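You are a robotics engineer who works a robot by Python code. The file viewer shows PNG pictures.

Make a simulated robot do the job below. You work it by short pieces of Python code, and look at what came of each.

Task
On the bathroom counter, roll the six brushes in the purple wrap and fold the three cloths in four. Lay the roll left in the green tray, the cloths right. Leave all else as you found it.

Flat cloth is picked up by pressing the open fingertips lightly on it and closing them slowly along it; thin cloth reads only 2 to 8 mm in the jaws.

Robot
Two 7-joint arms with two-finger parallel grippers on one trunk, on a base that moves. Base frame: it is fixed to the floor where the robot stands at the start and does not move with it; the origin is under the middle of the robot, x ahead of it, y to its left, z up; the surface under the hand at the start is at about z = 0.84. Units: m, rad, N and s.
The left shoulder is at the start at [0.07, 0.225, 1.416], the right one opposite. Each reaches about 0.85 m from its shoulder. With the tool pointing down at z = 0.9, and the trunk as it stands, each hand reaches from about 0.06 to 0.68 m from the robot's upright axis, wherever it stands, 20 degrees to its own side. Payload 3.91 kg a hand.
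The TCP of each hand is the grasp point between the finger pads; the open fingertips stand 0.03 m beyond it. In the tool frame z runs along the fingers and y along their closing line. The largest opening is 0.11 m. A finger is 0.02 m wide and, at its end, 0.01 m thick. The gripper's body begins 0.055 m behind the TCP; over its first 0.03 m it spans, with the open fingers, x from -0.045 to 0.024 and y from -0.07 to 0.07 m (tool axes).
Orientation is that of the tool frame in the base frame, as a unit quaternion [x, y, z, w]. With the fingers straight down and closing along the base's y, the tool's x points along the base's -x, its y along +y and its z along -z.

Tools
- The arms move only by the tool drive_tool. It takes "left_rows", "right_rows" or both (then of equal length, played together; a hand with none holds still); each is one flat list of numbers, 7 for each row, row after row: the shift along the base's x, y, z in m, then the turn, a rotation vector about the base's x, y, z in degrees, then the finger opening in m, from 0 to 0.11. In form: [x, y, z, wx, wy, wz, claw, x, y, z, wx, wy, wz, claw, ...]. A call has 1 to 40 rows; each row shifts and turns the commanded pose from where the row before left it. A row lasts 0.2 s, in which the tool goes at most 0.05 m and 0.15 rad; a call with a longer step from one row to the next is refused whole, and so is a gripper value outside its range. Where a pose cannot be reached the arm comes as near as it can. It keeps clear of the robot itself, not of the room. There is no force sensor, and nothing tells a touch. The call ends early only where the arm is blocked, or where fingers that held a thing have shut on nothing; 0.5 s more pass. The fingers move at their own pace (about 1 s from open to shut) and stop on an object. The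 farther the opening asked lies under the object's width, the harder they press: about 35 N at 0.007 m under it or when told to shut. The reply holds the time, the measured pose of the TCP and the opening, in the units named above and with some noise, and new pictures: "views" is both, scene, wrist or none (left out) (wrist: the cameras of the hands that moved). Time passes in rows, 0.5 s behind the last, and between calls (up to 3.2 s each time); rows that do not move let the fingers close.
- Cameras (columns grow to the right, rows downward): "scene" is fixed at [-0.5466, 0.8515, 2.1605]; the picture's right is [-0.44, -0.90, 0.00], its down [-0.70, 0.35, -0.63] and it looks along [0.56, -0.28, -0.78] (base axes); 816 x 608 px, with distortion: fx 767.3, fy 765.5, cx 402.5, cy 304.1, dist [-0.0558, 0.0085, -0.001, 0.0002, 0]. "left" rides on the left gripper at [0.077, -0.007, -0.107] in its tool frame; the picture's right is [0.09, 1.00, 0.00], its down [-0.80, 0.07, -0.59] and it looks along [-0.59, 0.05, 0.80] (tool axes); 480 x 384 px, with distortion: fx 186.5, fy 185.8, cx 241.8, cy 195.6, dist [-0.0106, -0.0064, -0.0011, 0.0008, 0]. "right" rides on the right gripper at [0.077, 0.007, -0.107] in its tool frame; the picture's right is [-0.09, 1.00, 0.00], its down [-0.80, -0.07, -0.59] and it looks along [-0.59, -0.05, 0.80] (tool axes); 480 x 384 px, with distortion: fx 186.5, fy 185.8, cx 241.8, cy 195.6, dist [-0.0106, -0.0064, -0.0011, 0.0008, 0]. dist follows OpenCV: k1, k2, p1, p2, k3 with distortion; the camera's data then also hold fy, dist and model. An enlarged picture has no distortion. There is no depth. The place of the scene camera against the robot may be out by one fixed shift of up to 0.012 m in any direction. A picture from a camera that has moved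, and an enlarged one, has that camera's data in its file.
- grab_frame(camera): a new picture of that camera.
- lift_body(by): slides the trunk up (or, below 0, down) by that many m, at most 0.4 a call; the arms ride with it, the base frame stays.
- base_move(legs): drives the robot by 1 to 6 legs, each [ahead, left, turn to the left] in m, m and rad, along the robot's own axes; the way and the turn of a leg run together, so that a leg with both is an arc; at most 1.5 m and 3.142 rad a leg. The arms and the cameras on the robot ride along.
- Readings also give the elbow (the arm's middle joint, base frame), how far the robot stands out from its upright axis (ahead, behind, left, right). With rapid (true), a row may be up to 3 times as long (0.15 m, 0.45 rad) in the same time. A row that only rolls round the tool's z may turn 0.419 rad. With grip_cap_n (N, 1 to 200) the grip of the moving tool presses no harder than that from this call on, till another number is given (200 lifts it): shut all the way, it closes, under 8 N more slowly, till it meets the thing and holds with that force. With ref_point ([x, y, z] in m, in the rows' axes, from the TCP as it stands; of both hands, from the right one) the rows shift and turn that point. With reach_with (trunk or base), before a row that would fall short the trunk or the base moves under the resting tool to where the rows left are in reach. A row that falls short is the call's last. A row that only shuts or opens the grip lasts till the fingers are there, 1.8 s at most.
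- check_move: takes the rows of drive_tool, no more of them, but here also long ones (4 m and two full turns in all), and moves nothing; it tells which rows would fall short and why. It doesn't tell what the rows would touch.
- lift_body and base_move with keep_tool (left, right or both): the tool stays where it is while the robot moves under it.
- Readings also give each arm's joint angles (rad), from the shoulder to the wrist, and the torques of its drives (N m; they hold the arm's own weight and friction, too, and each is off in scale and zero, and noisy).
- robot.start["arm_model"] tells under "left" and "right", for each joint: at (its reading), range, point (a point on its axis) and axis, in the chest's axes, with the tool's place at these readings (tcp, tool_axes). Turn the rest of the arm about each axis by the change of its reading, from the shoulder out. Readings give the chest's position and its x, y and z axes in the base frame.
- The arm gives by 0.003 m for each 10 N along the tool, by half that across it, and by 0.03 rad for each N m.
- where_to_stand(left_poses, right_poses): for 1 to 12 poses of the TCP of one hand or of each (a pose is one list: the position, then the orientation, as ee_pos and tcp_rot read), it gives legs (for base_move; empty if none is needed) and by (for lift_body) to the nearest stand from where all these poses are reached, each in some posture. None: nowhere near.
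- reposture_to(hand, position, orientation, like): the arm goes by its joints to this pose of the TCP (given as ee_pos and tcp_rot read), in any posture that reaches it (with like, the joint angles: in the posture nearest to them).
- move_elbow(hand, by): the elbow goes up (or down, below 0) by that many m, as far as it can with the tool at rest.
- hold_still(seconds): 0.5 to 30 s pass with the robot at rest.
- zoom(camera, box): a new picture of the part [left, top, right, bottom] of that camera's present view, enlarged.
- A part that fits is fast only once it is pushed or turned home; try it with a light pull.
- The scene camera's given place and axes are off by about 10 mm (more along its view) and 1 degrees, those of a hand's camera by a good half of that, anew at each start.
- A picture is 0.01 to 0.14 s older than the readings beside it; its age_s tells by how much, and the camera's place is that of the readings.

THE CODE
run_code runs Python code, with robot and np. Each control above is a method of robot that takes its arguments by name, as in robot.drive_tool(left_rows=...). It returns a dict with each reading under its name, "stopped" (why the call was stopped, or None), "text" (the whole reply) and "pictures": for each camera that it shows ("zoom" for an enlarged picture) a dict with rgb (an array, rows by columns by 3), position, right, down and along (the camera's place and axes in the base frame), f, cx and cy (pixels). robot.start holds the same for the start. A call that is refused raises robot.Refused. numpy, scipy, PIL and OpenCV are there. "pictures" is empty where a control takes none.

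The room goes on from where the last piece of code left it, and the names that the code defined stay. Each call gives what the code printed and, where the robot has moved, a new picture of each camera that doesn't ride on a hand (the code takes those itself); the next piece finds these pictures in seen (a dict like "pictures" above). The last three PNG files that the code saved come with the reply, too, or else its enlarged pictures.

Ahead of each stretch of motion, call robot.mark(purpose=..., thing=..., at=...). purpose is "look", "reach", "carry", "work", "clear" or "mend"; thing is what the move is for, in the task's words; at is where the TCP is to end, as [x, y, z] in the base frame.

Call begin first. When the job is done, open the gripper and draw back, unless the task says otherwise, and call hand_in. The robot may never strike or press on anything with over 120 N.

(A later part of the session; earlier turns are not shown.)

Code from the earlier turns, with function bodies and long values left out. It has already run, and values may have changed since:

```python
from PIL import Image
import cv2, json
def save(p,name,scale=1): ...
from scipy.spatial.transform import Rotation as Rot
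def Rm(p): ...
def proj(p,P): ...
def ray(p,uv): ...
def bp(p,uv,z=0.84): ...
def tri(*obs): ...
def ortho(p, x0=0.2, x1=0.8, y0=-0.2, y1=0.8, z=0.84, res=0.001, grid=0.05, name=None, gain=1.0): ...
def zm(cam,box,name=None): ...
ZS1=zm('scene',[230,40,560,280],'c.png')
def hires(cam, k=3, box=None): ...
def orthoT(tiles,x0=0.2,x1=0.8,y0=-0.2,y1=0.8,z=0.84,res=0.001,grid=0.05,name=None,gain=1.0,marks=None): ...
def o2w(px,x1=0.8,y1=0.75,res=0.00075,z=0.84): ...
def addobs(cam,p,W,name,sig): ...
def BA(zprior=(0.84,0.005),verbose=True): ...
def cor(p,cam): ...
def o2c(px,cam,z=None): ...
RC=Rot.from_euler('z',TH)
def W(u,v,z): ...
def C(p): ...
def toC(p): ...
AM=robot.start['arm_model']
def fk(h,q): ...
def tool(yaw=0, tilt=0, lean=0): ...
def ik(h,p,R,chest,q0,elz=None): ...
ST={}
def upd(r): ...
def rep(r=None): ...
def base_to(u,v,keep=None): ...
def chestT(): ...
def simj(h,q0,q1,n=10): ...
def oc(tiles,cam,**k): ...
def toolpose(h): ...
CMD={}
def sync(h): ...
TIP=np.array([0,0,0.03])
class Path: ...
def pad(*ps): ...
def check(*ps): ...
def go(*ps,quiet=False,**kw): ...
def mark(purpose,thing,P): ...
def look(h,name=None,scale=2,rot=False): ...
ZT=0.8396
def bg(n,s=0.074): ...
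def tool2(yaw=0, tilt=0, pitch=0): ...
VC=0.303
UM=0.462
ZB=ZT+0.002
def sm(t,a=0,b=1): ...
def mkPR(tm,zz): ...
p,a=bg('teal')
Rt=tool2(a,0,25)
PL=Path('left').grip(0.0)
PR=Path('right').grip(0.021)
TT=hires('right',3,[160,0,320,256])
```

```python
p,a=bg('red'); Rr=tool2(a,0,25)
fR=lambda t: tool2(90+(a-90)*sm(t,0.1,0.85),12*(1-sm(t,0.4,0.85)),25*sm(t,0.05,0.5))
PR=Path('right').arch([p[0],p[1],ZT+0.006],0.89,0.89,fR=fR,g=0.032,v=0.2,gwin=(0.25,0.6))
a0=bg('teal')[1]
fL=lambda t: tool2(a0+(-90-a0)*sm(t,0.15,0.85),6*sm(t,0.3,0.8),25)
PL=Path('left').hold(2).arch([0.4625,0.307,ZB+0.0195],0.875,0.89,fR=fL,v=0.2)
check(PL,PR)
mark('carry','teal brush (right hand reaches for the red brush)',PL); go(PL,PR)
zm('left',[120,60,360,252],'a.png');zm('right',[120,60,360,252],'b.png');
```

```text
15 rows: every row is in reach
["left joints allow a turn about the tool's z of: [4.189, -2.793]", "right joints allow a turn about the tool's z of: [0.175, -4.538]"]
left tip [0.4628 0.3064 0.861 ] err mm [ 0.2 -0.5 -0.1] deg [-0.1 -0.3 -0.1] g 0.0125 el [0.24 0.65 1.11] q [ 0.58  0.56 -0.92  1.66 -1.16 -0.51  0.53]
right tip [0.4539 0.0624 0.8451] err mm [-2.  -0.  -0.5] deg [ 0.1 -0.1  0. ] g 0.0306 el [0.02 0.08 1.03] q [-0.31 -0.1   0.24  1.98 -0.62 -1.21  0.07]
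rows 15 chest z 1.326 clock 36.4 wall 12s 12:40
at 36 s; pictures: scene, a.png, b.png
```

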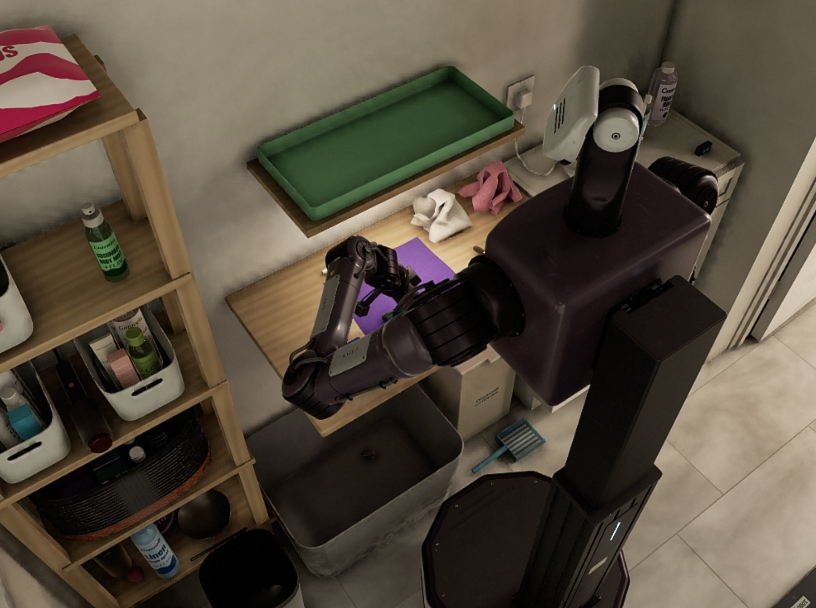

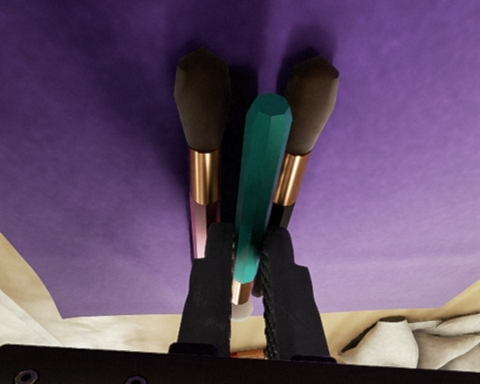

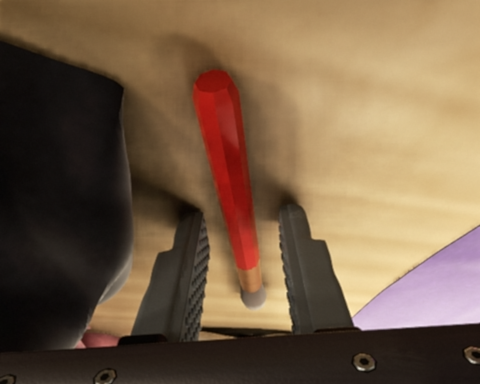

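```python
PL=Path('left').grip(0.02);PR=Path('right').grip(0.0)
mark('reach','red brush',PR); go(PL,PR)
TT=hires('left',3,[160,0,320,256]); oc(TT,'left',name='b.png',x0=0.38,x1=0.54,y0=0.2,y1=0.42,res=0.00025,z=ZB+0.006,grid=0.02);
```

```text
["left joints allow a turn about the tool's z of: [4.189, -2.793]", "right joints allow a turn about the tool's z of: [0.175, -4.538]"]
left tip [0.4631 0.3064 0.8603] err mm [ 0.5 -0.5 -0.8] deg [-0.2 -0.2 -0. ] g 0.0205 el [0.24 0.65 1.11] q [ 0.58  0.56 -0.92  1.65 -1.16 -0.51  0.53]
right tip [0.4538 0.0623 0.8459] err mm [-2.  -0.   0.3] deg [ 0.  0. -0.] g 0.0125 el [0.02 0.08 1.03] q [-0.3  -0.1   0.24  1.98 -0.62 -1.22  0.07]
rows 1 chest z 1.326 clock 38.5 wall 5s 12:40
at 39 s; pictures: scene, b.png
```

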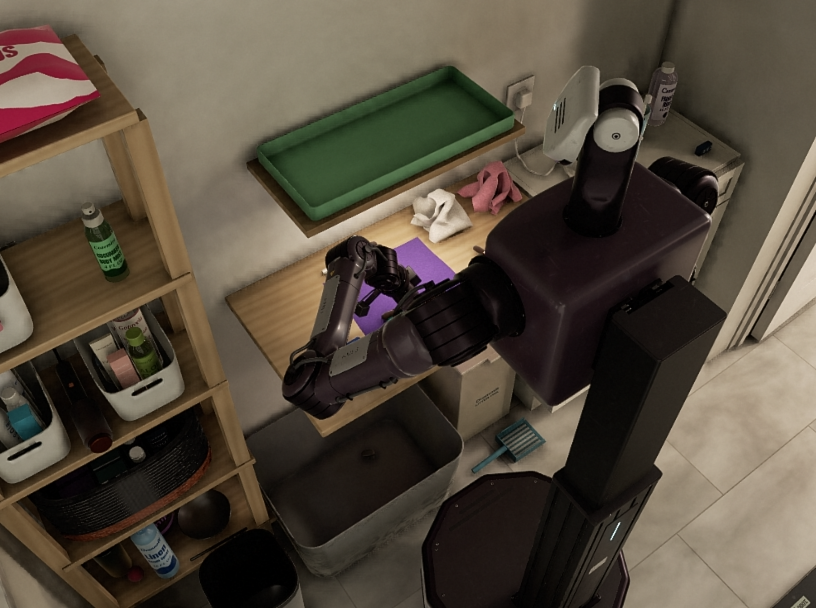

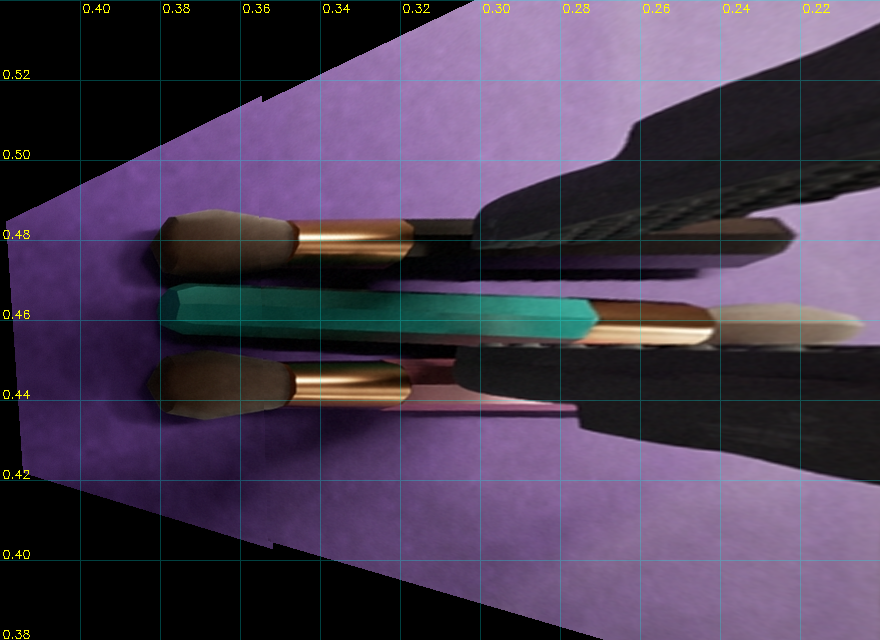

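```python
p,a=bg('blue')
PL=Path('left').arch([p[0],p[1],ZT+0.003],0.885,0.885,tool2(a-180,5),0.036,v=0.2,rwin=(0.1,0.8),gwin=(0.25,0.6))
a0=bg('red')[1]
fR=lambda t: tool2(a0+(90-a0)*sm(t,0.15,0.85),6*sm(t,0.3,0.8),25)
PR=Path('right').hold(1).arch([0.4712,0.290,ZB+0.021],0.88,0.89,fR=fR,v=0.2)
check(PL,PR)
mark('carry','red brush (left hand reaches for the blue brush)',PR); go(PL,PR)
zm('left',[120,60,360,252],'a.png');zm('right',[120,60,360,252],'b.png');
```

```text
13 rows: every row is in reach
["left joints allow a turn about the tool's z of: [4.014, -2.269]", "right joints allow a turn about the tool's z of: [0.349, -4.538]", 'stopped in row 5 (left hand): the arm was blocked; the commanded pose is now the measured one']
STOPPED stopped in row 5 (left hand): the arm was blocked; the commanded pose is now the measured one
left tip [0.448  0.3945 0.872 ] err mm [0. 0. 0.] deg [0. 0. 0.] g 0.0315 el [0.26 0.69 1.16] q [ 0.77  0.74 -1.11  1.77 -1.31 -0.49  0.78]
right tip [0.458  0.1007 0.8754] err mm [0. 0. 0.] deg [0. 0. 0.] g 0.0125 el [0.05 0.08 1.03] q [-0.2  -0.09  0.24  1.99 -1.05 -1.29  0.37]
rows 13 chest z 1.3254 clock 40.4 wall 4s 12:41
at 40 s; pictures: scene, a.png, b.png
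```

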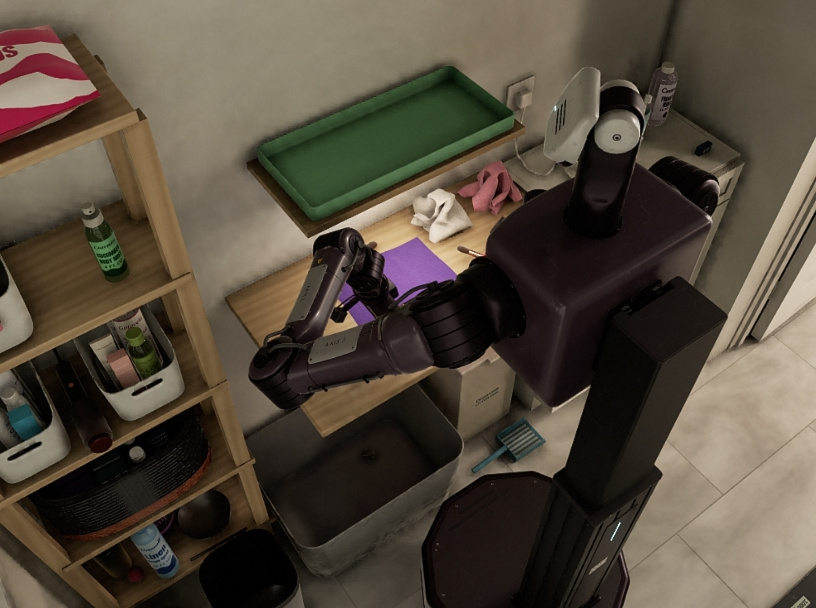

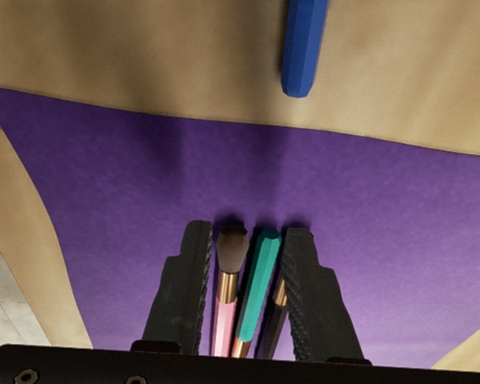

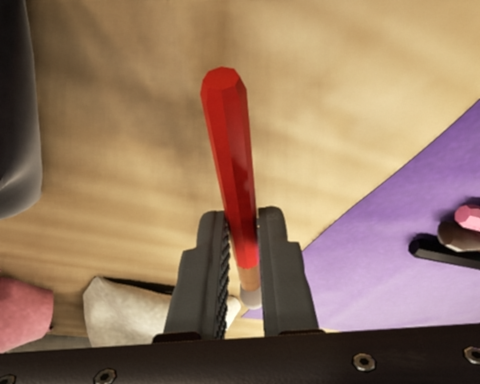

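```python
def links(h,q=None):
    ch,Rc=chestT(); q=np.array(ST[h+'_joint angles']) if q is None else q
    a,b,pts,ax=fk(h,q); return Rc@a+ch,pts@Rc.T+ch,ax@Rc.T
for h in ('left','right'):
    a,P,A=links(h); print(h,'tcp',np.round(a,3),np.round(C(ST[h+'_ee_pos']),3)); print(np.round(np.c_[P,A],3))
print(ST['left_joint torques'])
z=zm('scene',[240,170,420,305],'a.png')
zc=toC(cor(z,'scene')); im=z['rgb'].copy(); im=(255*(im/255.)**0.6).astype(np.uint8)
a,P,A=links('left')
for q in list(P[3:])+[a]:
    uv=proj(zc,q); cv2.drawMarker(im,(int(uv[0]),int(uv[1])),(255,0,0),cv2.MARKER_CROSS,12,2)
Image.fromarray(im).save('a.png'); print(z['f'],np.linalg.norm(P[4]-zc['position']))
ZS1c=cor(ZS1,'scene'); ac=cor(zm('left',[0,256,160,384]),'left')
for zz in [1.15,1.16,1.17,1.18]:
    print(zz,[np.round(C(bp(ZS1c,uv,zz))[:2],3) for uv in [(43,310),(193,485),(728,225),(196,497)]])
look('right','r.png');
```

```text
left tcp [0.442 0.399 0.902] [0.446 0.401 0.901]
[[ 0.089  0.434  1.326 -0.006 -1.    -0.002]
 [ 0.089  0.504  1.326  0.717 -0.006  0.697]
 [ 0.136  0.564  1.278 -0.521 -0.669  0.53 ]
 [ 0.26   0.691  1.165 -0.439 -0.323 -0.838]
 [ 0.448  0.477  1.149 -0.657 -0.521  0.545]
 [ 0.428  0.438  1.088 -0.705  0.68  -0.199]
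 [ 0.432  0.427  1.034 -0.075  0.208  0.975]]
right tcp [0.445 0.093 0.904] [0.447 0.095 0.903]
[[ 0.087  0.124  1.325 -0.006 -1.    -0.002]
 [ 0.087  0.054  1.325 -0.98   0.005  0.2  ]
 [ 0.069  0.062  1.237 -0.199  0.092 -0.976]
 [ 0.046  0.077  1.028 -0.252 -0.967 -0.04 ]
 [ 0.32   0.004  1.066  0.204 -0.013 -0.979]
 [ 0.371  0.058  1.076  0.697 -0.701  0.154]
 [ 0.393  0.068  1.026  0.385  0.184 -0.904]]
[12.34, 4.34, 7.97, 4.68, 0.68, -0.22, -0.02]
3422.3 1.3908598192951205
1.15 [array([0.764, 0.503]), array([0.519, 0.505]), array([ 0.519, -0.021]), array([0.506, 0.51 ])]
1.16 [array([0.753, 0.507]), array([0.509, 0.509]), array([ 0.51 , -0.011]), array([0.497, 0.514])]
1.17 [array([0.741, 0.511]), array([0.5  , 0.513]), array([ 0.501, -0.002]), array([0.488, 0.518])]
1.18 [array([0.729, 0.515]), array([0.491, 0.517]), array([0.492, 0.007]), array([0.479, 0.522])]
at 40 s; pictures: a.png, r.png
```

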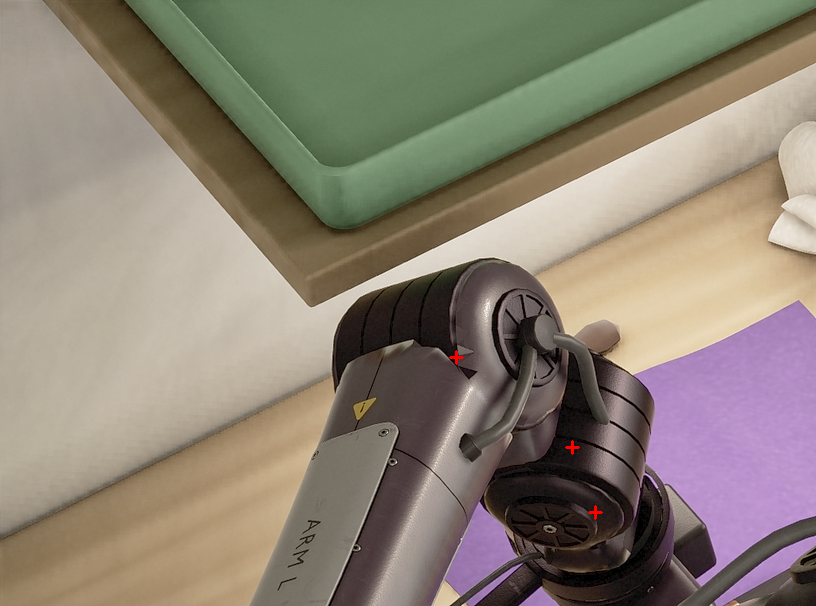

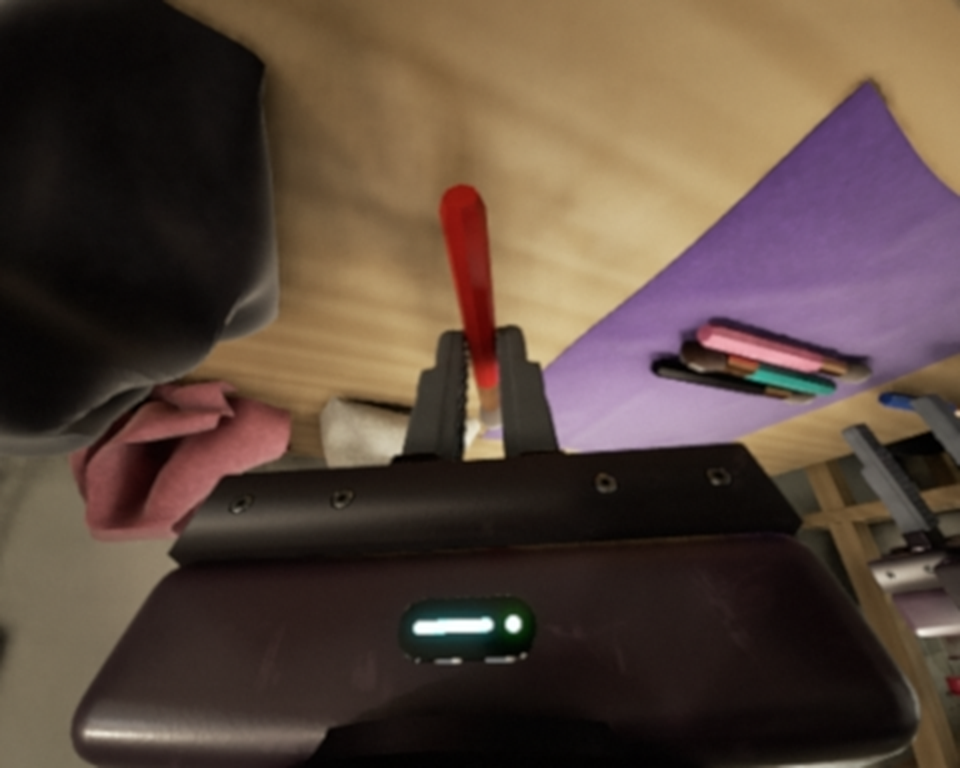

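```python
def jac(h,q):
    a,b,pts,ax=fk(h,q); return a,b,np.vstack([np.cross(ax,a-pts).T,ax.T])
def predict(h,q0,rows,chT=None,Wt=None,kmid=0.0,sub=2,start=None):
    ch,Rc=chT or chestT(); q=np.array(q0,float); lo,hi=np.array(AM[h]['range']).T; mid=(lo+hi)/2
    Wt=np.ones(7) if Wt is None else np.array(Wt,float); out=[]
    a,b,_=jac(h,q); pp=a; Rp=Rot.from_matrix(b)
    for pt,R,g in rows:
        pn=Rc.T@(pt-R.apply(TIP)-ch); Rn=Rot.from_matrix(Rc.T)*R
        for k in range(1,sub+1):
            p_=pp+(pn-pp)*k/sub; R_=Rot.from_rotvec((Rn*Rp.inv()).as_rotvec()*k/sub)*Rp
            for it in range(3):
                a,b,J=jac(h,q); e=np.r_[p_-a,Rot.from_matrix(R_.as_matrix()@b.T).as_rotvec()]
                w=Wt.copy()
                for rep_ in range(2):
                    Jp=(w[:,None]*J.T)@np.linalg.inv(J@(w[:,None]*J.T)+1e-5*np.eye(6)); dq=Jp@e
                    if it==0 and kmid: dq+=(np.eye(7)-Jp@J)@(kmid*(mid-q)/(hi-lo))
                    bad=(q+dq<lo+0.03)|(q+dq>hi-0.03)
                    if not bad.any(): break
                    w=np.where(bad,1e-3,w)
                q=np.clip(q+dq,lo,hi)
        pp,Rp=pn,Rn; out.append(q.copy())
    return out
def fake(h,tip,R):
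    P=Path(h); P.p=np.array(tip,float); P.R=R; return P
pb,ab=bg('black');pt_,at=bg('teal');pr,ar=bg('red');pk,ak=bg('pink');pu,au=bg('blue')
DATA=[]
DATA.append(('left',[-0.47,-0.03,0.04,2.13,0.1,-1.57,-1.78],fake('left',[*pb,ZT+0.003],tool2(ab-180,5)).arch([UM+0.0155,VC-0.003,ZB+0.0045],0.885,0.885,tool2(-90,12),v=0.2,rwin=(0.1,0.8)).rows,[0.12,0.07,-0.67,1.66,0.15,-1.54,-1.05]))
DATA.append(('left',[0.12,0.07,-0.67,1.66,0.15,-1.54,-1.05],fake('left',[UM+0.0155,VC-0.003,ZB+0.0045],tool2(-90,12)).arch([*pt_,ZT+0.006],0.885,0.885,tool2(at,0,25),v=0.2,rwin=(0.12,0.8)).rows,[0.07,-0.09,0.08,1.61,0.02,-1.24,-0.23]))
DATA.append(('left',[0.07,-0.09,0.08,1.61,0.02,-1.24,-0.23],fake('left',[*pt_,ZT+0.006],tool2(at,0,25)).arch([0.4625,0.307,ZB+0.0195],0.875,0.89,fR=lambda t: tool2(at+(-90-at)*sm(t,0.15,0.85),6*sm(t,0.3,0.8),25),v=0.2).rows,[0.58,0.56,-0.92,1.66,-1.16,-0.51,0.53]))
DATA.append(('right',[-0.22,-0.02,-0.15,1.93,-0.34,-1.72,0.54],fake('right',[*pk,ZT+0.0025],tool2(ak)).arch([UM-0.0155,VC-0.003,ZB+0.0045],0.915,0.905,fR=lambda t: tool2(ak+(90-ak)*sm(t,0.25,0.85), 25*sm(t,0.04,0.3)-13*sm(t,0.6,0.9)),v=0.22).rows,[0.17,0.04,-0.65,1.63,-0.76,-1.56,-0.18]))
DATA.append(('right',[0.17,0.04,-0.65,1.63,-0.76,-1.56,-0.18],fake('right',[UM-0.0155,VC-0.003,ZB+0.0045],tool2(90,12)).arch([*pr,ZT+0.006],0.89,0.89,fR=lambda t: tool2(90+(ar-90)*sm(t,0.1,0.85),12*(1-sm(t,0.4,0.85)),25*sm(t,0.05,0.5)),v=0.2).rows,[-0.31,-0.1,0.24,1.98,-0.62,-1.21,0.07]))
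for km in (0,0.05,0.2):
    print('kmid',km)
    for h,q0,rows,q1 in DATA: print(h,np.round(predict(h,q0,rows,kmid=km)[-1],2),q1)
```

```text
kmid 0
left [ 0.12  0.06 -0.66  1.65  0.19 -1.54 -1.09] [0.12, 0.07, -0.67, 1.66, 0.15, -1.54, -1.05]
left [ 0.13 -0.26  0.17  1.57  0.41 -1.21 -0.73] [0.07, -0.09, 0.08, 1.61, 0.02, -1.24, -0.23]
left [ 0.11 -0.4  -0.15  1.57  1.47 -1.6  -2.88] [0.58, 0.56, -0.92, 1.66, -1.16, -0.51, 0.53]
right [ 0.21  0.02 -0.62  1.57 -0.91 -1.56 -0.05] [0.17, 0.04, -0.65, 1.63, -0.76, -1.56, -0.18]
right [-0.29 -0.13  0.23  1.97 -0.54 -1.23 -0.02] [-0.31, -0.1, 0.24, 1.98, -0.62, -1.21, 0.07]
kmid 0.05
left [ 0.12  0.06 -0.65  1.65  0.12 -1.54 -1.04] [0.12, 0.07, -0.67, 1.66, 0.15, -1.54, -1.05]
left [ 0.11 -0.2   0.14  1.58  0.28 -1.23 -0.57] [0.07, -0.09, 0.08, 1.61, 0.02, -1.24, -0.23]
left [ 0.11 -0.4  -0.16  1.58  1.47 -1.61 -2.87] [0.58, 0.56, -0.92, 1.66, -1.16, -0.51, 0.53]
right [ 0.18  0.03 -0.65  1.61 -0.7  -1.56 -0.23] [0.17, 0.04, -0.65, 1.63, -0.76, -1.56, -0.18]
right [-0.29 -0.13  0.23  1.97 -0.55 -1.23 -0.  ] [-0.31, -0.1, 0.24, 1.98, -0.62, -1.21, 0.07]
kmid 0.2
left [ 0.12  0.06 -0.62  1.65 -0.01 -1.54 -0.93] [0.12, 0.07, -0.67, 1.66, 0.15, -1.54, -1.05]
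left [ 0.09 -0.1   0.1   1.59  0.03 -1.24 -0.26] [0.07, -0.09, 0.08, 1.61, 0.02, -1.24, -0.23]
left [ 0.11 -0.37 -0.19  1.59  1.47 -1.64 -2.85] [0.58, 0.56, -0.92, 1.66, -1.16, -0.51, 0.53]
right [ 0.15  0.05 -0.69  1.64 -0.41 -1.56 -0.47] [0.17, 0.04, -0.65, 1.63, -0.76, -1.56, -0.18]
right [-0.29 -0.1   0.22  1.97 -0.59 -1.23  0.05] [-0.31, -0.1, 0.24, 1.98, -0.62, -1.21, 0.07]
at 40 s; pictures: none, as the robot has not moved
```

```python
BOXES={'shelf':([0.498,-0.005,1.148],[0.76,0.516,1.205]),'wall':([0.737,-2,0],[1.0,2,3]),'rack':([0.48,0.72,0],[0.8,1.5,1.7]),'counter':([0.314,-0.135,0.81],[0.76,0.632,ZT]),'vanity':([0.39,-0.9,0],[0.8,-0.14,0.80])}
def bdist(P,b):
    lo,hi=map(np.array,b); return np.linalg.norm(np.maximum(np.maximum(lo-P,P-hi),0),axis=-1)
def cyl(c,a,r,hl):
    e1=np.cross(a,[0.3,0.5,0.81]);e1/=np.linalg.norm(e1);e2=np.cross(a,e1); th=np.linspace(0,2*np.pi,16,endpoint=False)
    ring=r*(np.cos(th)[:,None]*e1+np.sin(th)[:,None]*e2); return np.vstack([c+ring+a*s for s in (-hl,0,hl)])
BODY=np.array([[x,y,z] for x in (-0.045,0.024) for y in (-0.07,0,0.07) for z in (-0.055,-0.085,-0.11)]+[[x,y,z] for x in (0.06,0.10) for y in (-0.027,0.027) for z in (-0.092,-0.135)])
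def clear(h,q,chT=None):
    ch,Rc=chT or chestT(); a,b,pts,ax=fk(h,q); P=pts@Rc.T+ch; A=ax@Rc.T; a=Rc@a+ch; b=Rc@b
    ts=np.linspace(0,1,12)[:,None]
    parts={'fore':(P[3]+(P[4]-P[3])*ts,0.047),'upper':(P[2]+(P[3]-P[2])*ts,0.06),'j5':(cyl(P[4],A[4],0.04,0.048),0),'j6':(cyl(P[5],A[5],0.04,0.048),0),'j7':(P[6][None],0.04),'body':(BODY@b.T+a,0)}
    best=(9,'','')
    for n,(X,r) in parts.items():
        for bn,bx in BOXES.items():
            d=bdist(X,bx).min()-r
            if d<best[0]: best=(d,n,bn)
    return best
def safe(*ps,kms=(0.05,0.2),chT=None,q0=None):
    for P in ps:
        for km in kms:
            Q=predict(P.h,ST[P.h+'_joint angles'] if q0 is None else q0,P.rows,kmid=km,chT=chT); cl=[clear(P.h,q,chT) for q in Q]; i=int(np.argmin([c[0] for c in cl]))
            print(P.h,'km',km,'min clear %.3f'%cl[i][0],cl[i][1:],'row',i+1,'/',len(Q),'end q',np.round(Q[-1],2),'min j6 %.2f'%min(q[5] for q in Q),'max|j5| %.2f'%max(abs(q[4]) for q in Q))
print(clear('left',np.array(ST['left_joint angles'])))
robot.mark(purpose='mend',thing='left wrist clear of the shelf',at=list(ST['left_ee_pos']))
r=upd(robot.move_elbow(hand='left',by=-0.12)); rep(r); print(clear('left',np.array(ST['left_joint angles'])))
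sync('left')
p,a=bg('blue')
PL=Path('left').bez([[p[0],p[1],0.885],[p[0],p[1],0.885],[p[0],p[1],ZT+0.003]],tool2(a-180,6),0.036,v=0.15,rwin=(0.0,0.6),gwin=(0,0.5))
safe(PL)
for tl in (6,12,20):
    PR=Path('right').bez([[0.465,0.2,0.89],[0.4712,0.29,0.895],[0.4712,0.29,0.89],[0.4712,0.290,ZB+0.021]],tool2(90,tl,25),v=0.15,rwin=(0,0.8)); safe(PR)
```

```text
(np.float64(0.0), 'j5', 'shelf')
left p [0.4461 0.4008 0.9025] z [ 0.076 -0.211 -0.975] y [1.   0.02 0.07] g 0.0315 el [0.24  0.676 1.126] q [ 0.58  0.65 -0.85  1.75 -1.45 -0.62  0.72]
right p [0.4458 0.0948 0.9036] z [ 0.385  0.182 -0.905] y [-0.43  0.9  -0.  ] g 0.0125 el [0.045 0.079 1.029] q [-0.21 -0.09  0.24  2.   -1.05 -1.29  0.37]
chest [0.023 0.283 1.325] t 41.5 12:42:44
(np.float64(-0.0012737641075159303), 'fore', 'shelf')
left km 0.05 min clear -0.003 ('fore', 'shelf') row 1 / 7 end q [ 0.7   0.9  -1.07  1.71 -1.29 -0.58  0.64] min j6 -0.58 max|j5| 1.43
left km 0.2 min clear -0.001 ('fore', 'shelf') row 1 / 7 end q [ 0.72  0.91 -1.11  1.71 -1.28 -0.57  0.65] min j6 -0.57 max|j5| 1.39
right km 0.05 min clear 0.029 ('j6', 'shelf') row 9 / 11 end q [ 0.14 -0.3   0.09  1.5  -1.38 -1.44 -0.27] min j6 -1.54 max|j5| 1.47
right km 0.2 min clear 0.030 ('j6', 'shelf') row 8 / 11 end q [ 0.12 -0.33  0.1   1.52 -1.33 -1.46 -0.35] min j6 -1.55 max|j5| 1.47
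right km 0.05 min clear 0.041 ('j6', 'shelf') row 10 / 11 end q [ 0.15  0.05 -0.28  1.61 -1.25 -1.1  -0.05] min j6 -1.29 max|j5| 1.35
right km 0.2 min clear 0.038 ('j5', 'shelf') row 10 / 11 end q [ 0.28  0.24 -0.52  1.61 -1.21 -0.9   0.17] min j6 -1.29 max|j5| 1.33
right km 0.05 min clear 0.062 ('body', 'counter') row 11 / 11 end q [ 0.14  0.28 -0.52  1.74 -0.92 -0.94 -0.1 ] min j6 -1.28 max|j5| 1.01
right km 0.2 min clear 0.062 ('body', 'counter') row 11 / 11 end q [ 0.27  0.41 -0.7   1.74 -0.9  -0.84  0.08] min j6 -1.28 max|j5| 1.02
at 42 s; pictures: scene
```

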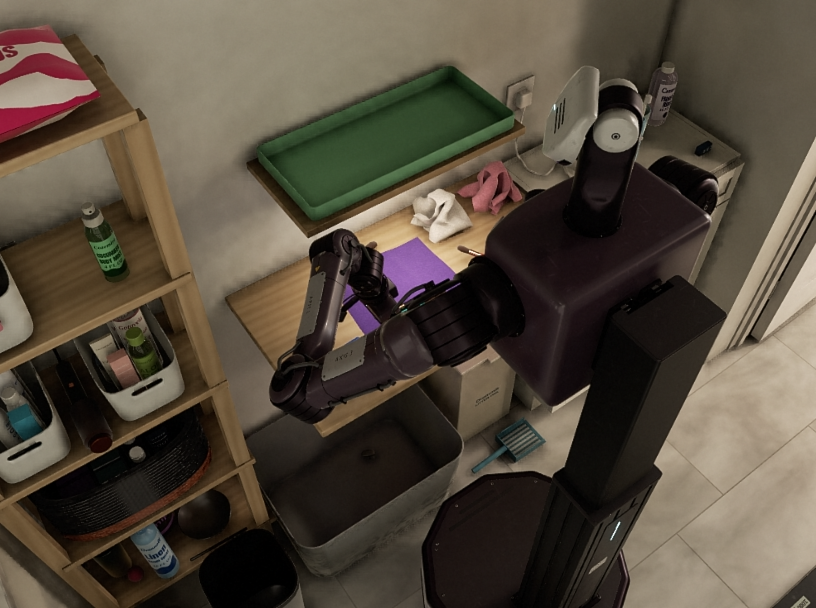

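```python
def simj(h,q0,q1,n=10):
    ch,Rc=chestT()
    for s in np.linspace(0,1,n+1):
        q=q0+(q1-q0)*s; a,b,pts,_=fk(h,q); P=pts@Rc.T+ch; c=clear(h,q)
        print('%.1f'%s,'tip',np.round(Rc@(a+b[:,2]*0.03)+ch,3),'z',np.round(Rc@b[:,2],2),'el',np.round(P[3],2),'j5',np.round(P[4],2),'clear %.3f'%c[0],c[1:])
ch,Rc=chestT(); q0=np.array(ST['left_joint angles'])
Rb=tool2(a-180,15); tipb=np.array([0.44,0.52,0.89])
q1,e1,e2,pts=ik('left',tipb-Rb.apply(TIP),Rb,ch,np.array([0,0.1,0,1.8,0,-1.4,-1.5]),1.02); print(q1,e1,e2)
simj('left',q0,q1)
```

```text
[-0.26534184 -0.03761202  0.06006983  2.08901914  0.0010879  -1.563589   -1.58233543] 3.1135426123425473e-07 8.495236440692293e-05
0.0 tip [0.446 0.392 0.875] z [ 0.08 -0.21 -0.97] el [0.24 0.67 1.13] j5 [0.45 0.48 1.14] clear -0.001 ('fore', 'shelf')
0.1 tip [0.473 0.346 0.892] z [ 0.21 -0.31 -0.93] el [0.23 0.66 1.11] j5 [0.44 0.47 1.14] clear 0.009 ('fore', 'shelf')
0.2 tip [0.499 0.316 0.913] z [ 0.34 -0.36 -0.87] el [0.21 0.64 1.09] j5 [0.43 0.46 1.14] clear 0.020 ('fore', 'shelf')
0.3 tip [0.523 0.304 0.936] z [ 0.45 -0.38 -0.81] el [0.2  0.62 1.07] j5 [0.42 0.46 1.14] clear 0.029 ('j6', 'shelf')
0.4 tip [0.543 0.309 0.954] z [ 0.53 -0.35 -0.77] el [0.18 0.61 1.06] j5 [0.41 0.46 1.13] clear 0.022 ('j6', 'shelf')
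0.5 tip [0.557 0.33  0.964] z [ 0.59 -0.28 -0.76] el [0.16 0.59 1.04] j5 [0.4  0.46 1.13] clear 0.014 ('j6', 'shelf')
0.6 tip [0.56  0.362 0.964] z [ 0.61 -0.2  -0.77] el [0.13 0.57 1.04] j5 [0.38 0.47 1.12] clear 0.011 ('j6', 'shelf')
0.7 tip [0.551 0.402 0.954] z [ 0.58 -0.12 -0.81] el [0.11 0.55 1.03] j5 [0.37 0.48 1.11] clear 0.015 ('j6', 'shelf')
0.8 tip [0.528 0.445 0.936] z [ 0.5  -0.05 -0.86] el [0.08 0.53 1.03] j5 [0.35 0.49 1.1 ] clear 0.027 ('j6', 'shelf')
0.9 tip [0.491 0.484 0.913] z [ 0.39 -0.01 -0.92] el [0.06 0.51 1.03] j5 [0.33 0.5  1.09] clear 0.053 ('j6', 'shelf')
1.0 tip [0.44  0.517 0.889] z [ 0.26 -0.   -0.97] el [0.03 0.49 1.03] j5 [0.31 0.51 1.08] clear 0.080 ('j6', 'shelf')
at 42 s; pictures: none, as the robot has not moved
```

```python
PL=Path('left').bez([[0.42,0.42,0.88],[0.425,0.52,0.895]],tool2(a-180,42),0.036,v=0.15,gwin=(0,0.5))
PR=Path('right').bez([[0.465,0.2,0.89],[0.4712,0.29,0.895],[0.4712,0.29,0.89],[0.4705,0.290,ZB+0.022]],tool2(90,16,25),v=0.15,rwin=(0,0.8))
safe(PL,PR); check(PL,PR);
```

```text
left km 0.05 min clear 0.011 ('j5', 'shelf') row 1 / 7 end q [ 0.18  1.31 -1.19  2.24  0.29 -0.88 -0.26] min j6 -0.95 max|j5| 1.39
left km 0.2 min clear 0.009 ('j5', 'shelf') row 1 / 7 end q [ 0.21  1.31 -1.22  2.24  0.29 -0.88 -0.25] min j6 -0.94 max|j5| 1.38
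right km 0.05 min clear 0.055 ('j6', 'shelf') row 10 / 11 end q [ 0.14  0.17 -0.41  1.68 -1.09 -1.01 -0.07] min j6 -1.29 max|j5| 1.18
right km 0.2 min clear 0.053 ('fore', 'shelf') row 10 / 11 end q [ 0.28  0.33 -0.61  1.69 -1.06 -0.87  0.14] min j6 -1.29 max|j5| 1.17
11 rows: every row is in reach
at 42 s; pictures: scene
```

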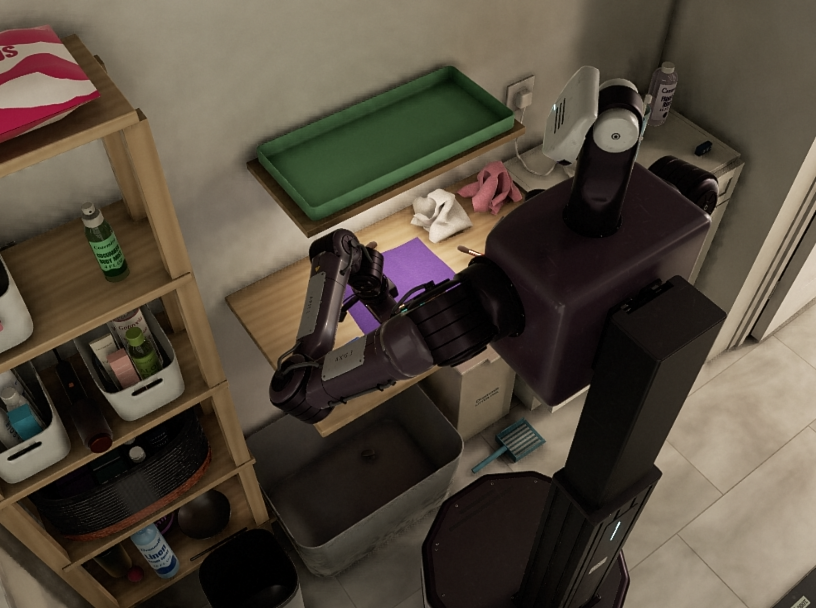

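```python
def selfm(h,q,sign=-1,steps=200,ds=0.03,pr=10):
    q=np.array(q,float); a0,b0,_=jac(h,q); lo,hi=np.array(AM[h]['range']).T; ch,Rc=chestT(); prev=None; out=[]
    for i in range(steps):
        a,b,J=jac(h,q); n=np.linalg.svd(J)[2][-1]
        if prev is None:
            dz=fk(h,q+n*1e-3)[2][3,2]-fk(h,q)[2][3,2]; n=n*np.sign(dz)*sign
        elif n@prev<0: n=-n
        prev=n; z0=fk(h,q)[2][3,2]; q=q+n*ds
        for it in range(2):
            a,b,J=jac(h,q); q=q+np.linalg.pinv(J)@np.r_[a0-a,Rot.from_matrix(b0@b.T).as_rotvec()]
        el=Rc@fk(h,q)[2][3]+ch; out.append(q.copy())
        stop=(q<lo).any() or (q>hi).any() or (fk(h,q)[2][3,2]-z0)*sign<0
        if i%pr==0 or stop: c=clear(h,q); print(i,np.round(q,2),'el',np.round(el,3),'%.3f'%c[0],c[1:])
        if stop: break
    return out
Q=predict('left',ST['left_joint angles'],PL.rows,kmid=0.1); selfm('left',Q[-1]);
```

```text
0 [ 0.15  1.3  -1.15  2.24  0.29 -0.88 -0.27] el [0.115 0.788 1.231] 0.071 ('body', 'counter')
10 [-0.05  1.26 -0.94  2.24  0.27 -0.87 -0.33] el [0.099 0.785 1.22 ] 0.071 ('body', 'counter')
20 [-0.24  1.2  -0.73  2.24  0.25 -0.86 -0.4 ] el [0.078 0.779 1.206] 0.071 ('body', 'counter')
30 [-0.41  1.1  -0.53  2.24  0.22 -0.85 -0.51] el [0.05  0.767 1.186] 0.071 ('body', 'counter')
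40 [-0.54  0.95 -0.36  2.24  0.17 -0.84 -0.65] el [0.016 0.744 1.161] 0.071 ('body', 'counter')
50 [-0.62  0.76 -0.23  2.24  0.12 -0.83 -0.81] el [-0.02   0.707  1.135] 0.071 ('body', 'counter')
60 [-0.66  0.55 -0.13  2.24  0.05 -0.83 -0.98] el [-0.05   0.659  1.111] 0.071 ('body', 'counter')
70 [-0.68  0.33 -0.04  2.24 -0.01 -0.82 -1.16] el [-0.071  0.603  1.093] 0.071 ('body', 'counter')
80 [-0.68  0.12  0.04  2.24 -0.08 -0.83 -1.34] el [-0.081  0.541  1.082] 0.071 ('body', 'counter')
90 [-0.67 -0.1   0.12  2.24 -0.15 -0.84 -1.52] el [-0.079  0.477  1.079] 0.071 ('body', 'counter')
at 42 s; pictures: none, as the robot has not moved
```

```python
LOG=[]
_go=go
def go(*ps,**kw):
    q0={p.h:list(ST[p.h+'_joint angles']) for p in ps}; cT=chestT()
    r=_go(*ps,**kw)
    for p in ps:
        LOG.append((p.h,q0[p.h],list(p.rows),list(ST[p.h+'_joint angles']),cT))
        if not kw.get('quiet'): c=clear(p.h,np.array(ST[p.h+'_joint angles'])); print(p.h,'clear %.3f'%c[0],c[1:])
    return r
mark('carry','red brush (left hand reaches for the blue brush)',PR); go(PL,PR)
zm('right',[120,60,360,252],'b.png');
```

```text
["left joints allow a turn about the tool's z of: [2.793, -4.538]", "right joints allow a turn about the tool's z of: [0.873, -4.363]"]
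left tip [0.4246 0.5185 0.895 ] err mm [-0.3 -1.5  0.1] deg [-0.2  0.2  0.3] g 0.0365 el [0.12 0.79 1.23] q [ 0.22  1.3  -1.24  2.25  0.31 -0.9  -0.26]
right tip [0.4692 0.289  0.8645] err mm [-1.3 -1.2  0.8] deg [ 0.4 -0.   0.3] g 0.0125 el [0.13 0.03 1.03] q [ 0.09  0.12 -0.33  1.7  -1.12 -1.04 -0.14]
rows 11 chest z 1.3252 clock 45.9 wall 12s 12:44
left clear 0.073 ('body', 'counter')
right clear 0.063 ('j6', 'shelf')
at 46 s; pictures: scene, b.png
```

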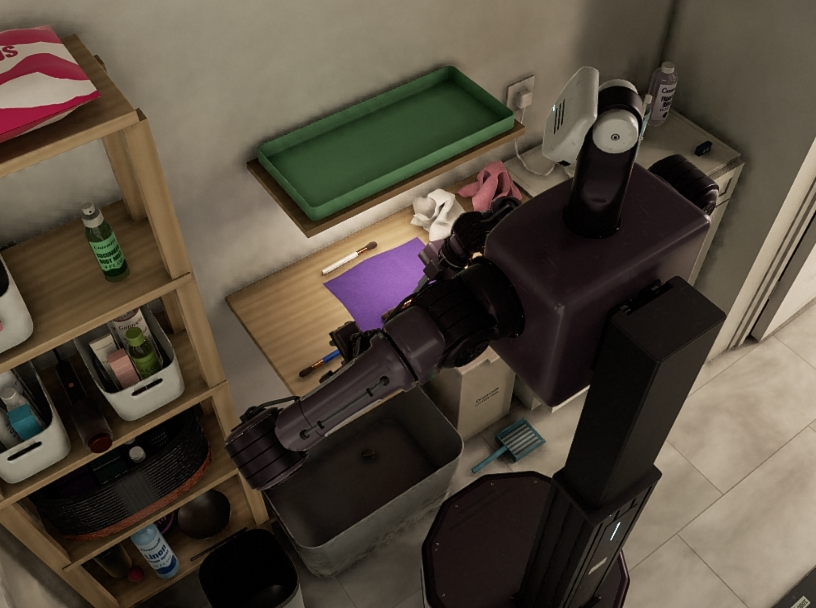

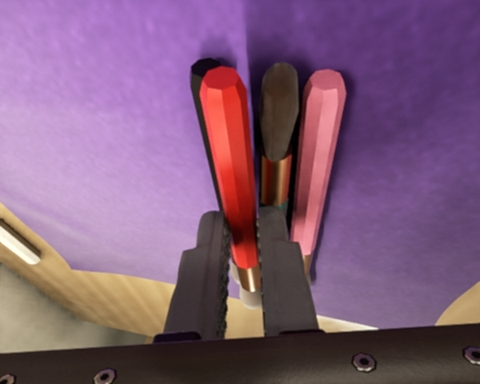

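```python
PR=Path('right').grip(0.02); mark('clear','red brush',PR); go(PR,quiet=True)
robot.mark(purpose='mend',thing='left elbow down, clear of the shelf',at=list(ST['left_ee_pos']))
r=upd(robot.move_elbow(hand='left',by=-0.148)); rep(r)
print(np.round(C(ST['left_ee_pos'])-CMD['left'][0],4))
zm('right',[120,60,360,252],'a.png');
TT=hires('right',3,[160,0,320,256]); oc(TT,'right',name='b.png',x0=0.38,x1=0.54,y0=0.18,y1=0.40,res=0.00025,z=ZB+0.01,grid=0.02);
```

```text
["right joints allow a turn about the tool's z of: [0.873, -4.363]"]
left p [0.4041 0.5184 0.9171] z [ 0.666 -0.002 -0.746] y [0.74 0.07 0.66] g 0.0365 el [-0.08   0.569  1.086] q [-0.69  0.21 -0.01  2.25 -0.02 -0.83 -1.28]
right p [0.4616 0.2756 0.8912] z [ 0.247  0.431 -0.868] y [-0.96 -0.   -0.27] g 0.0205 el [0.133 0.03  1.03 ] q [ 0.09  0.11 -0.32  1.7  -1.12 -1.05 -0.14]
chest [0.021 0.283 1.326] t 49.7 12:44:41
[-0.0008 -0.0016 -0.0002]
at 50 s; pictures: scene, a.png, b.png
```

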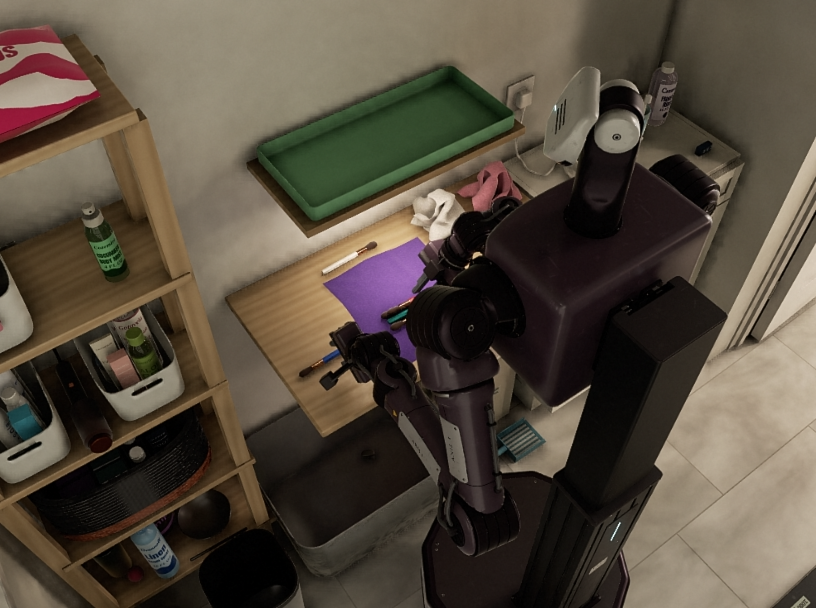

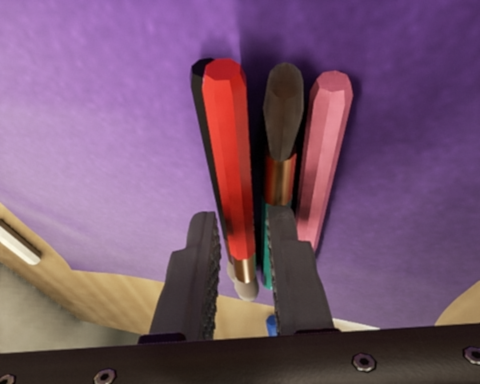

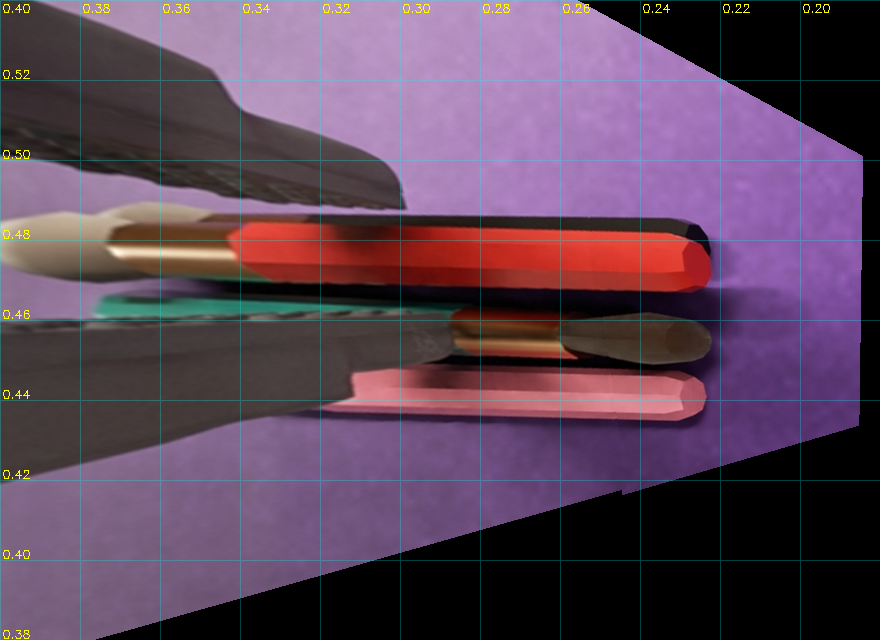

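```python
p,a=bg('blue')
PL=Path('left').bez([[p[0],p[1],0.89],[p[0],p[1],0.875],[p[0],p[1],ZT+0.003]],tool2(a-180,6),0.036,v=0.15,rwin=(0.0,0.75))
PR=Path('right').bez([[0.465,0.28,0.895],[0.42,0.20,0.91],[0.375,0.15,0.905]],tool2(90,16,20),0.04,v=0.15,gwin=(0.3,0.8))
safe(PL,PR); check(PL,PR)
mark('reach','blue brush',PL); go(PL,PR)
zm('left',[120,60,360,252],'a.png');
```

```text
left km 0.05 min clear 0.061 ('j6', 'shelf') row 6 / 7 end q [-0.08 -0.07  0.21  1.81 -0.57 -1.63 -1.16] min j6 -1.67 max|j5| 0.60
left km 0.2 min clear 0.055 ('j6', 'shelf') row 5 / 7 end q [-0.05 -0.09  0.26  1.8  -0.73 -1.64 -1.04] min j6 -1.68 max|j5| 0.87
right km 0.05 min clear 0.056 ('fore', 'shelf') row 3 / 8 end q [-0.04  0.77 -0.35  2.19 -1.26 -0.72  0.4 ] min j6 -1.11 max|j5| 1.35
right km 0.2 min clear 0.059 ('j6', 'shelf') row 1 / 8 end q [ 0.06  0.9  -0.5   2.2  -1.15 -0.66  0.45] min j6 -1.05 max|j5| 1.38
8 rows: every row is in reach
["left joints allow a turn about the tool's z of: [2.269, -5.585]", "right joints allow a turn about the tool's z of: [2.618, -3.491]"]
left tip [0.456  0.5195 0.843 ] err mm [-0.3 -2.3  0.4] deg [-0.1  0.2  0.2] g 0.0365 el [0.08 0.49 1.02] q [-0.1  -0.06  0.17  1.84 -0.42 -1.63 -1.26]
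right tip [0.374  0.1486 0.9054] err mm [-1.1 -1.7  0.3] deg [ 0.5 -0.1  0.1] g 0.0385 el [ 0.09 -0.15  1.11] q [-0.08  0.8  -0.33  2.21 -1.23 -0.7   0.38]
rows 8 chest z 1.3253 clock 52.3 wall 17s 12:45
left clear 0.069 ('j6', 'shelf')
right clear 0.119 ('body', 'counter')
at 52 s; pictures: scene, a.png
```

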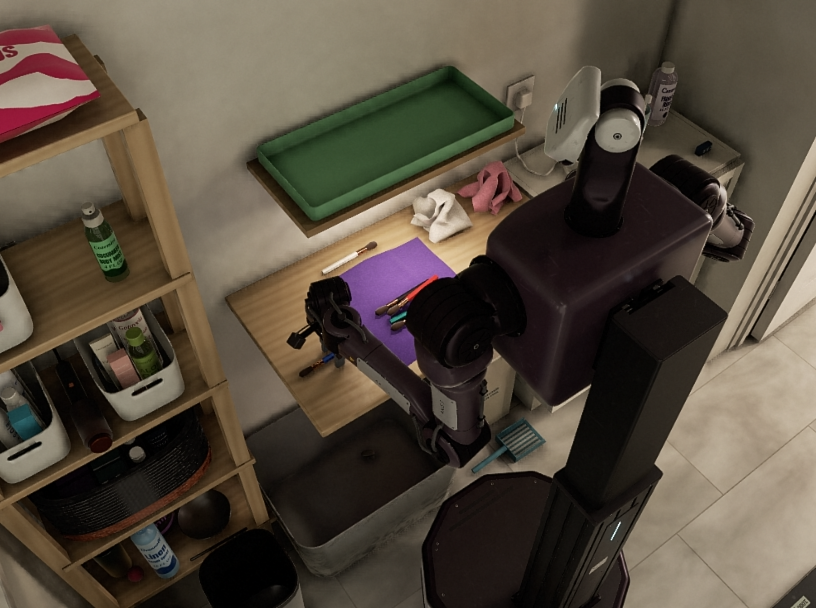

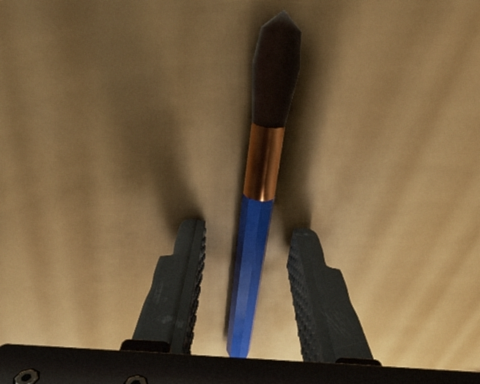

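```python
def meas(h,n=5):
    ps=[];rs=[]
    for i in range(n):
        r=robot.grab_frame(camera=h)
        if h+'_ee_pos' not in r: return C(ST[h+'_ee_pos']),RC.inv()*Rot.from_quat(ST[h+'_tcp_rot'])
        ps.append(r[h+'_ee_pos']);rs.append(r[h+'_tcp_rot'])
    return C(np.mean(ps,0)),RC.inv()*Rot.from_quat(rs).mean()
def resync(h,k=0.8):
    p,R=meas(h); d=p-CMD[h][0]; CMD[h][0]=CMD[h][0]+k*d; CMD[h][1]=Rot.from_rotvec(0.5*(R*CMD[h][1].inv()).as_rotvec())*CMD[h][1]; return np.round(d*1000,1)
print(robot.grab_frame(camera='left').keys())
print(resync('left'),resync('right'))
PL=Path('left').grip(0.0); mark('reach','blue brush',PL); go(PL,quiet=True); print(ST['left_grip_width'])
PL=Path('left').arch([0.4525,0.292,ZB+0.0235],0.89,0.895,tool2(-90,13),v=0.2,rwin=(0.05,0.5))
safe(PL); check(PL)
```

```text
dict_keys(['stopped', 'text', 'taken', 'pictures'])
[-0.3 -2.3  0.4] [-1.1 -1.7  0.3]
["left joints allow a turn about the tool's z of: [2.269, -5.585]"]
0.0125
left km 0.05 min clear 0.042 ('j6', 'shelf') row 3 / 8 end q [ 0.08  0.1  -0.62  1.77 -0.26 -1.59 -0.67] min j6 -1.67 max|j5| 0.43
left km 0.2 min clear 0.042 ('j6', 'shelf') row 3 / 8 end q [ 0.08  0.1  -0.63  1.77 -0.21 -1.59 -0.71] min j6 -1.67 max|j5| 0.42
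8 rows: every row is in reach
at 58 s; pictures: scene
```

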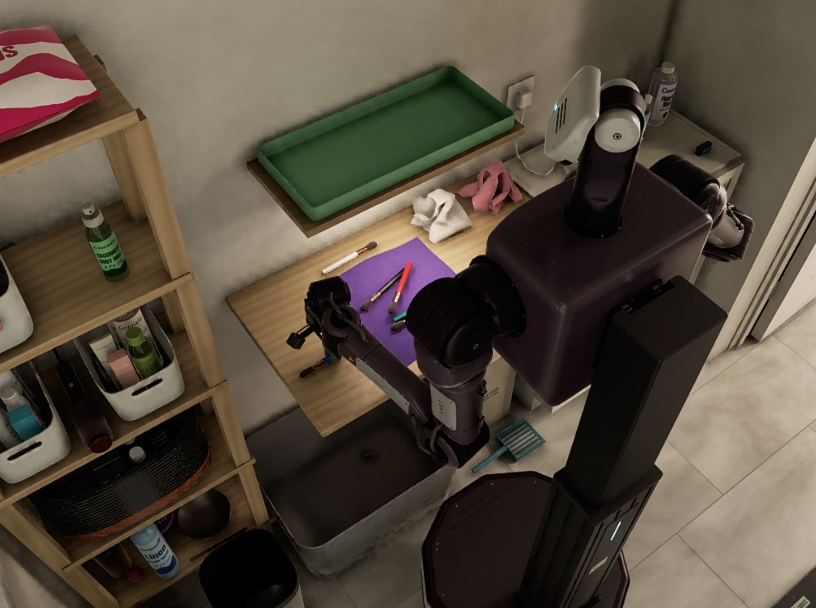

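```python
z=zm('scene',[310,215,470,334],'a.png')
oc(z,'scene',name='b.png',x0=0.3,x1=0.72,y0=0.1,y1=0.55,res=0.0005,z=ZB+0.006)
look('right','r.png');
```

```text
at 59 s; pictures: a.png, b.png, r.png
```

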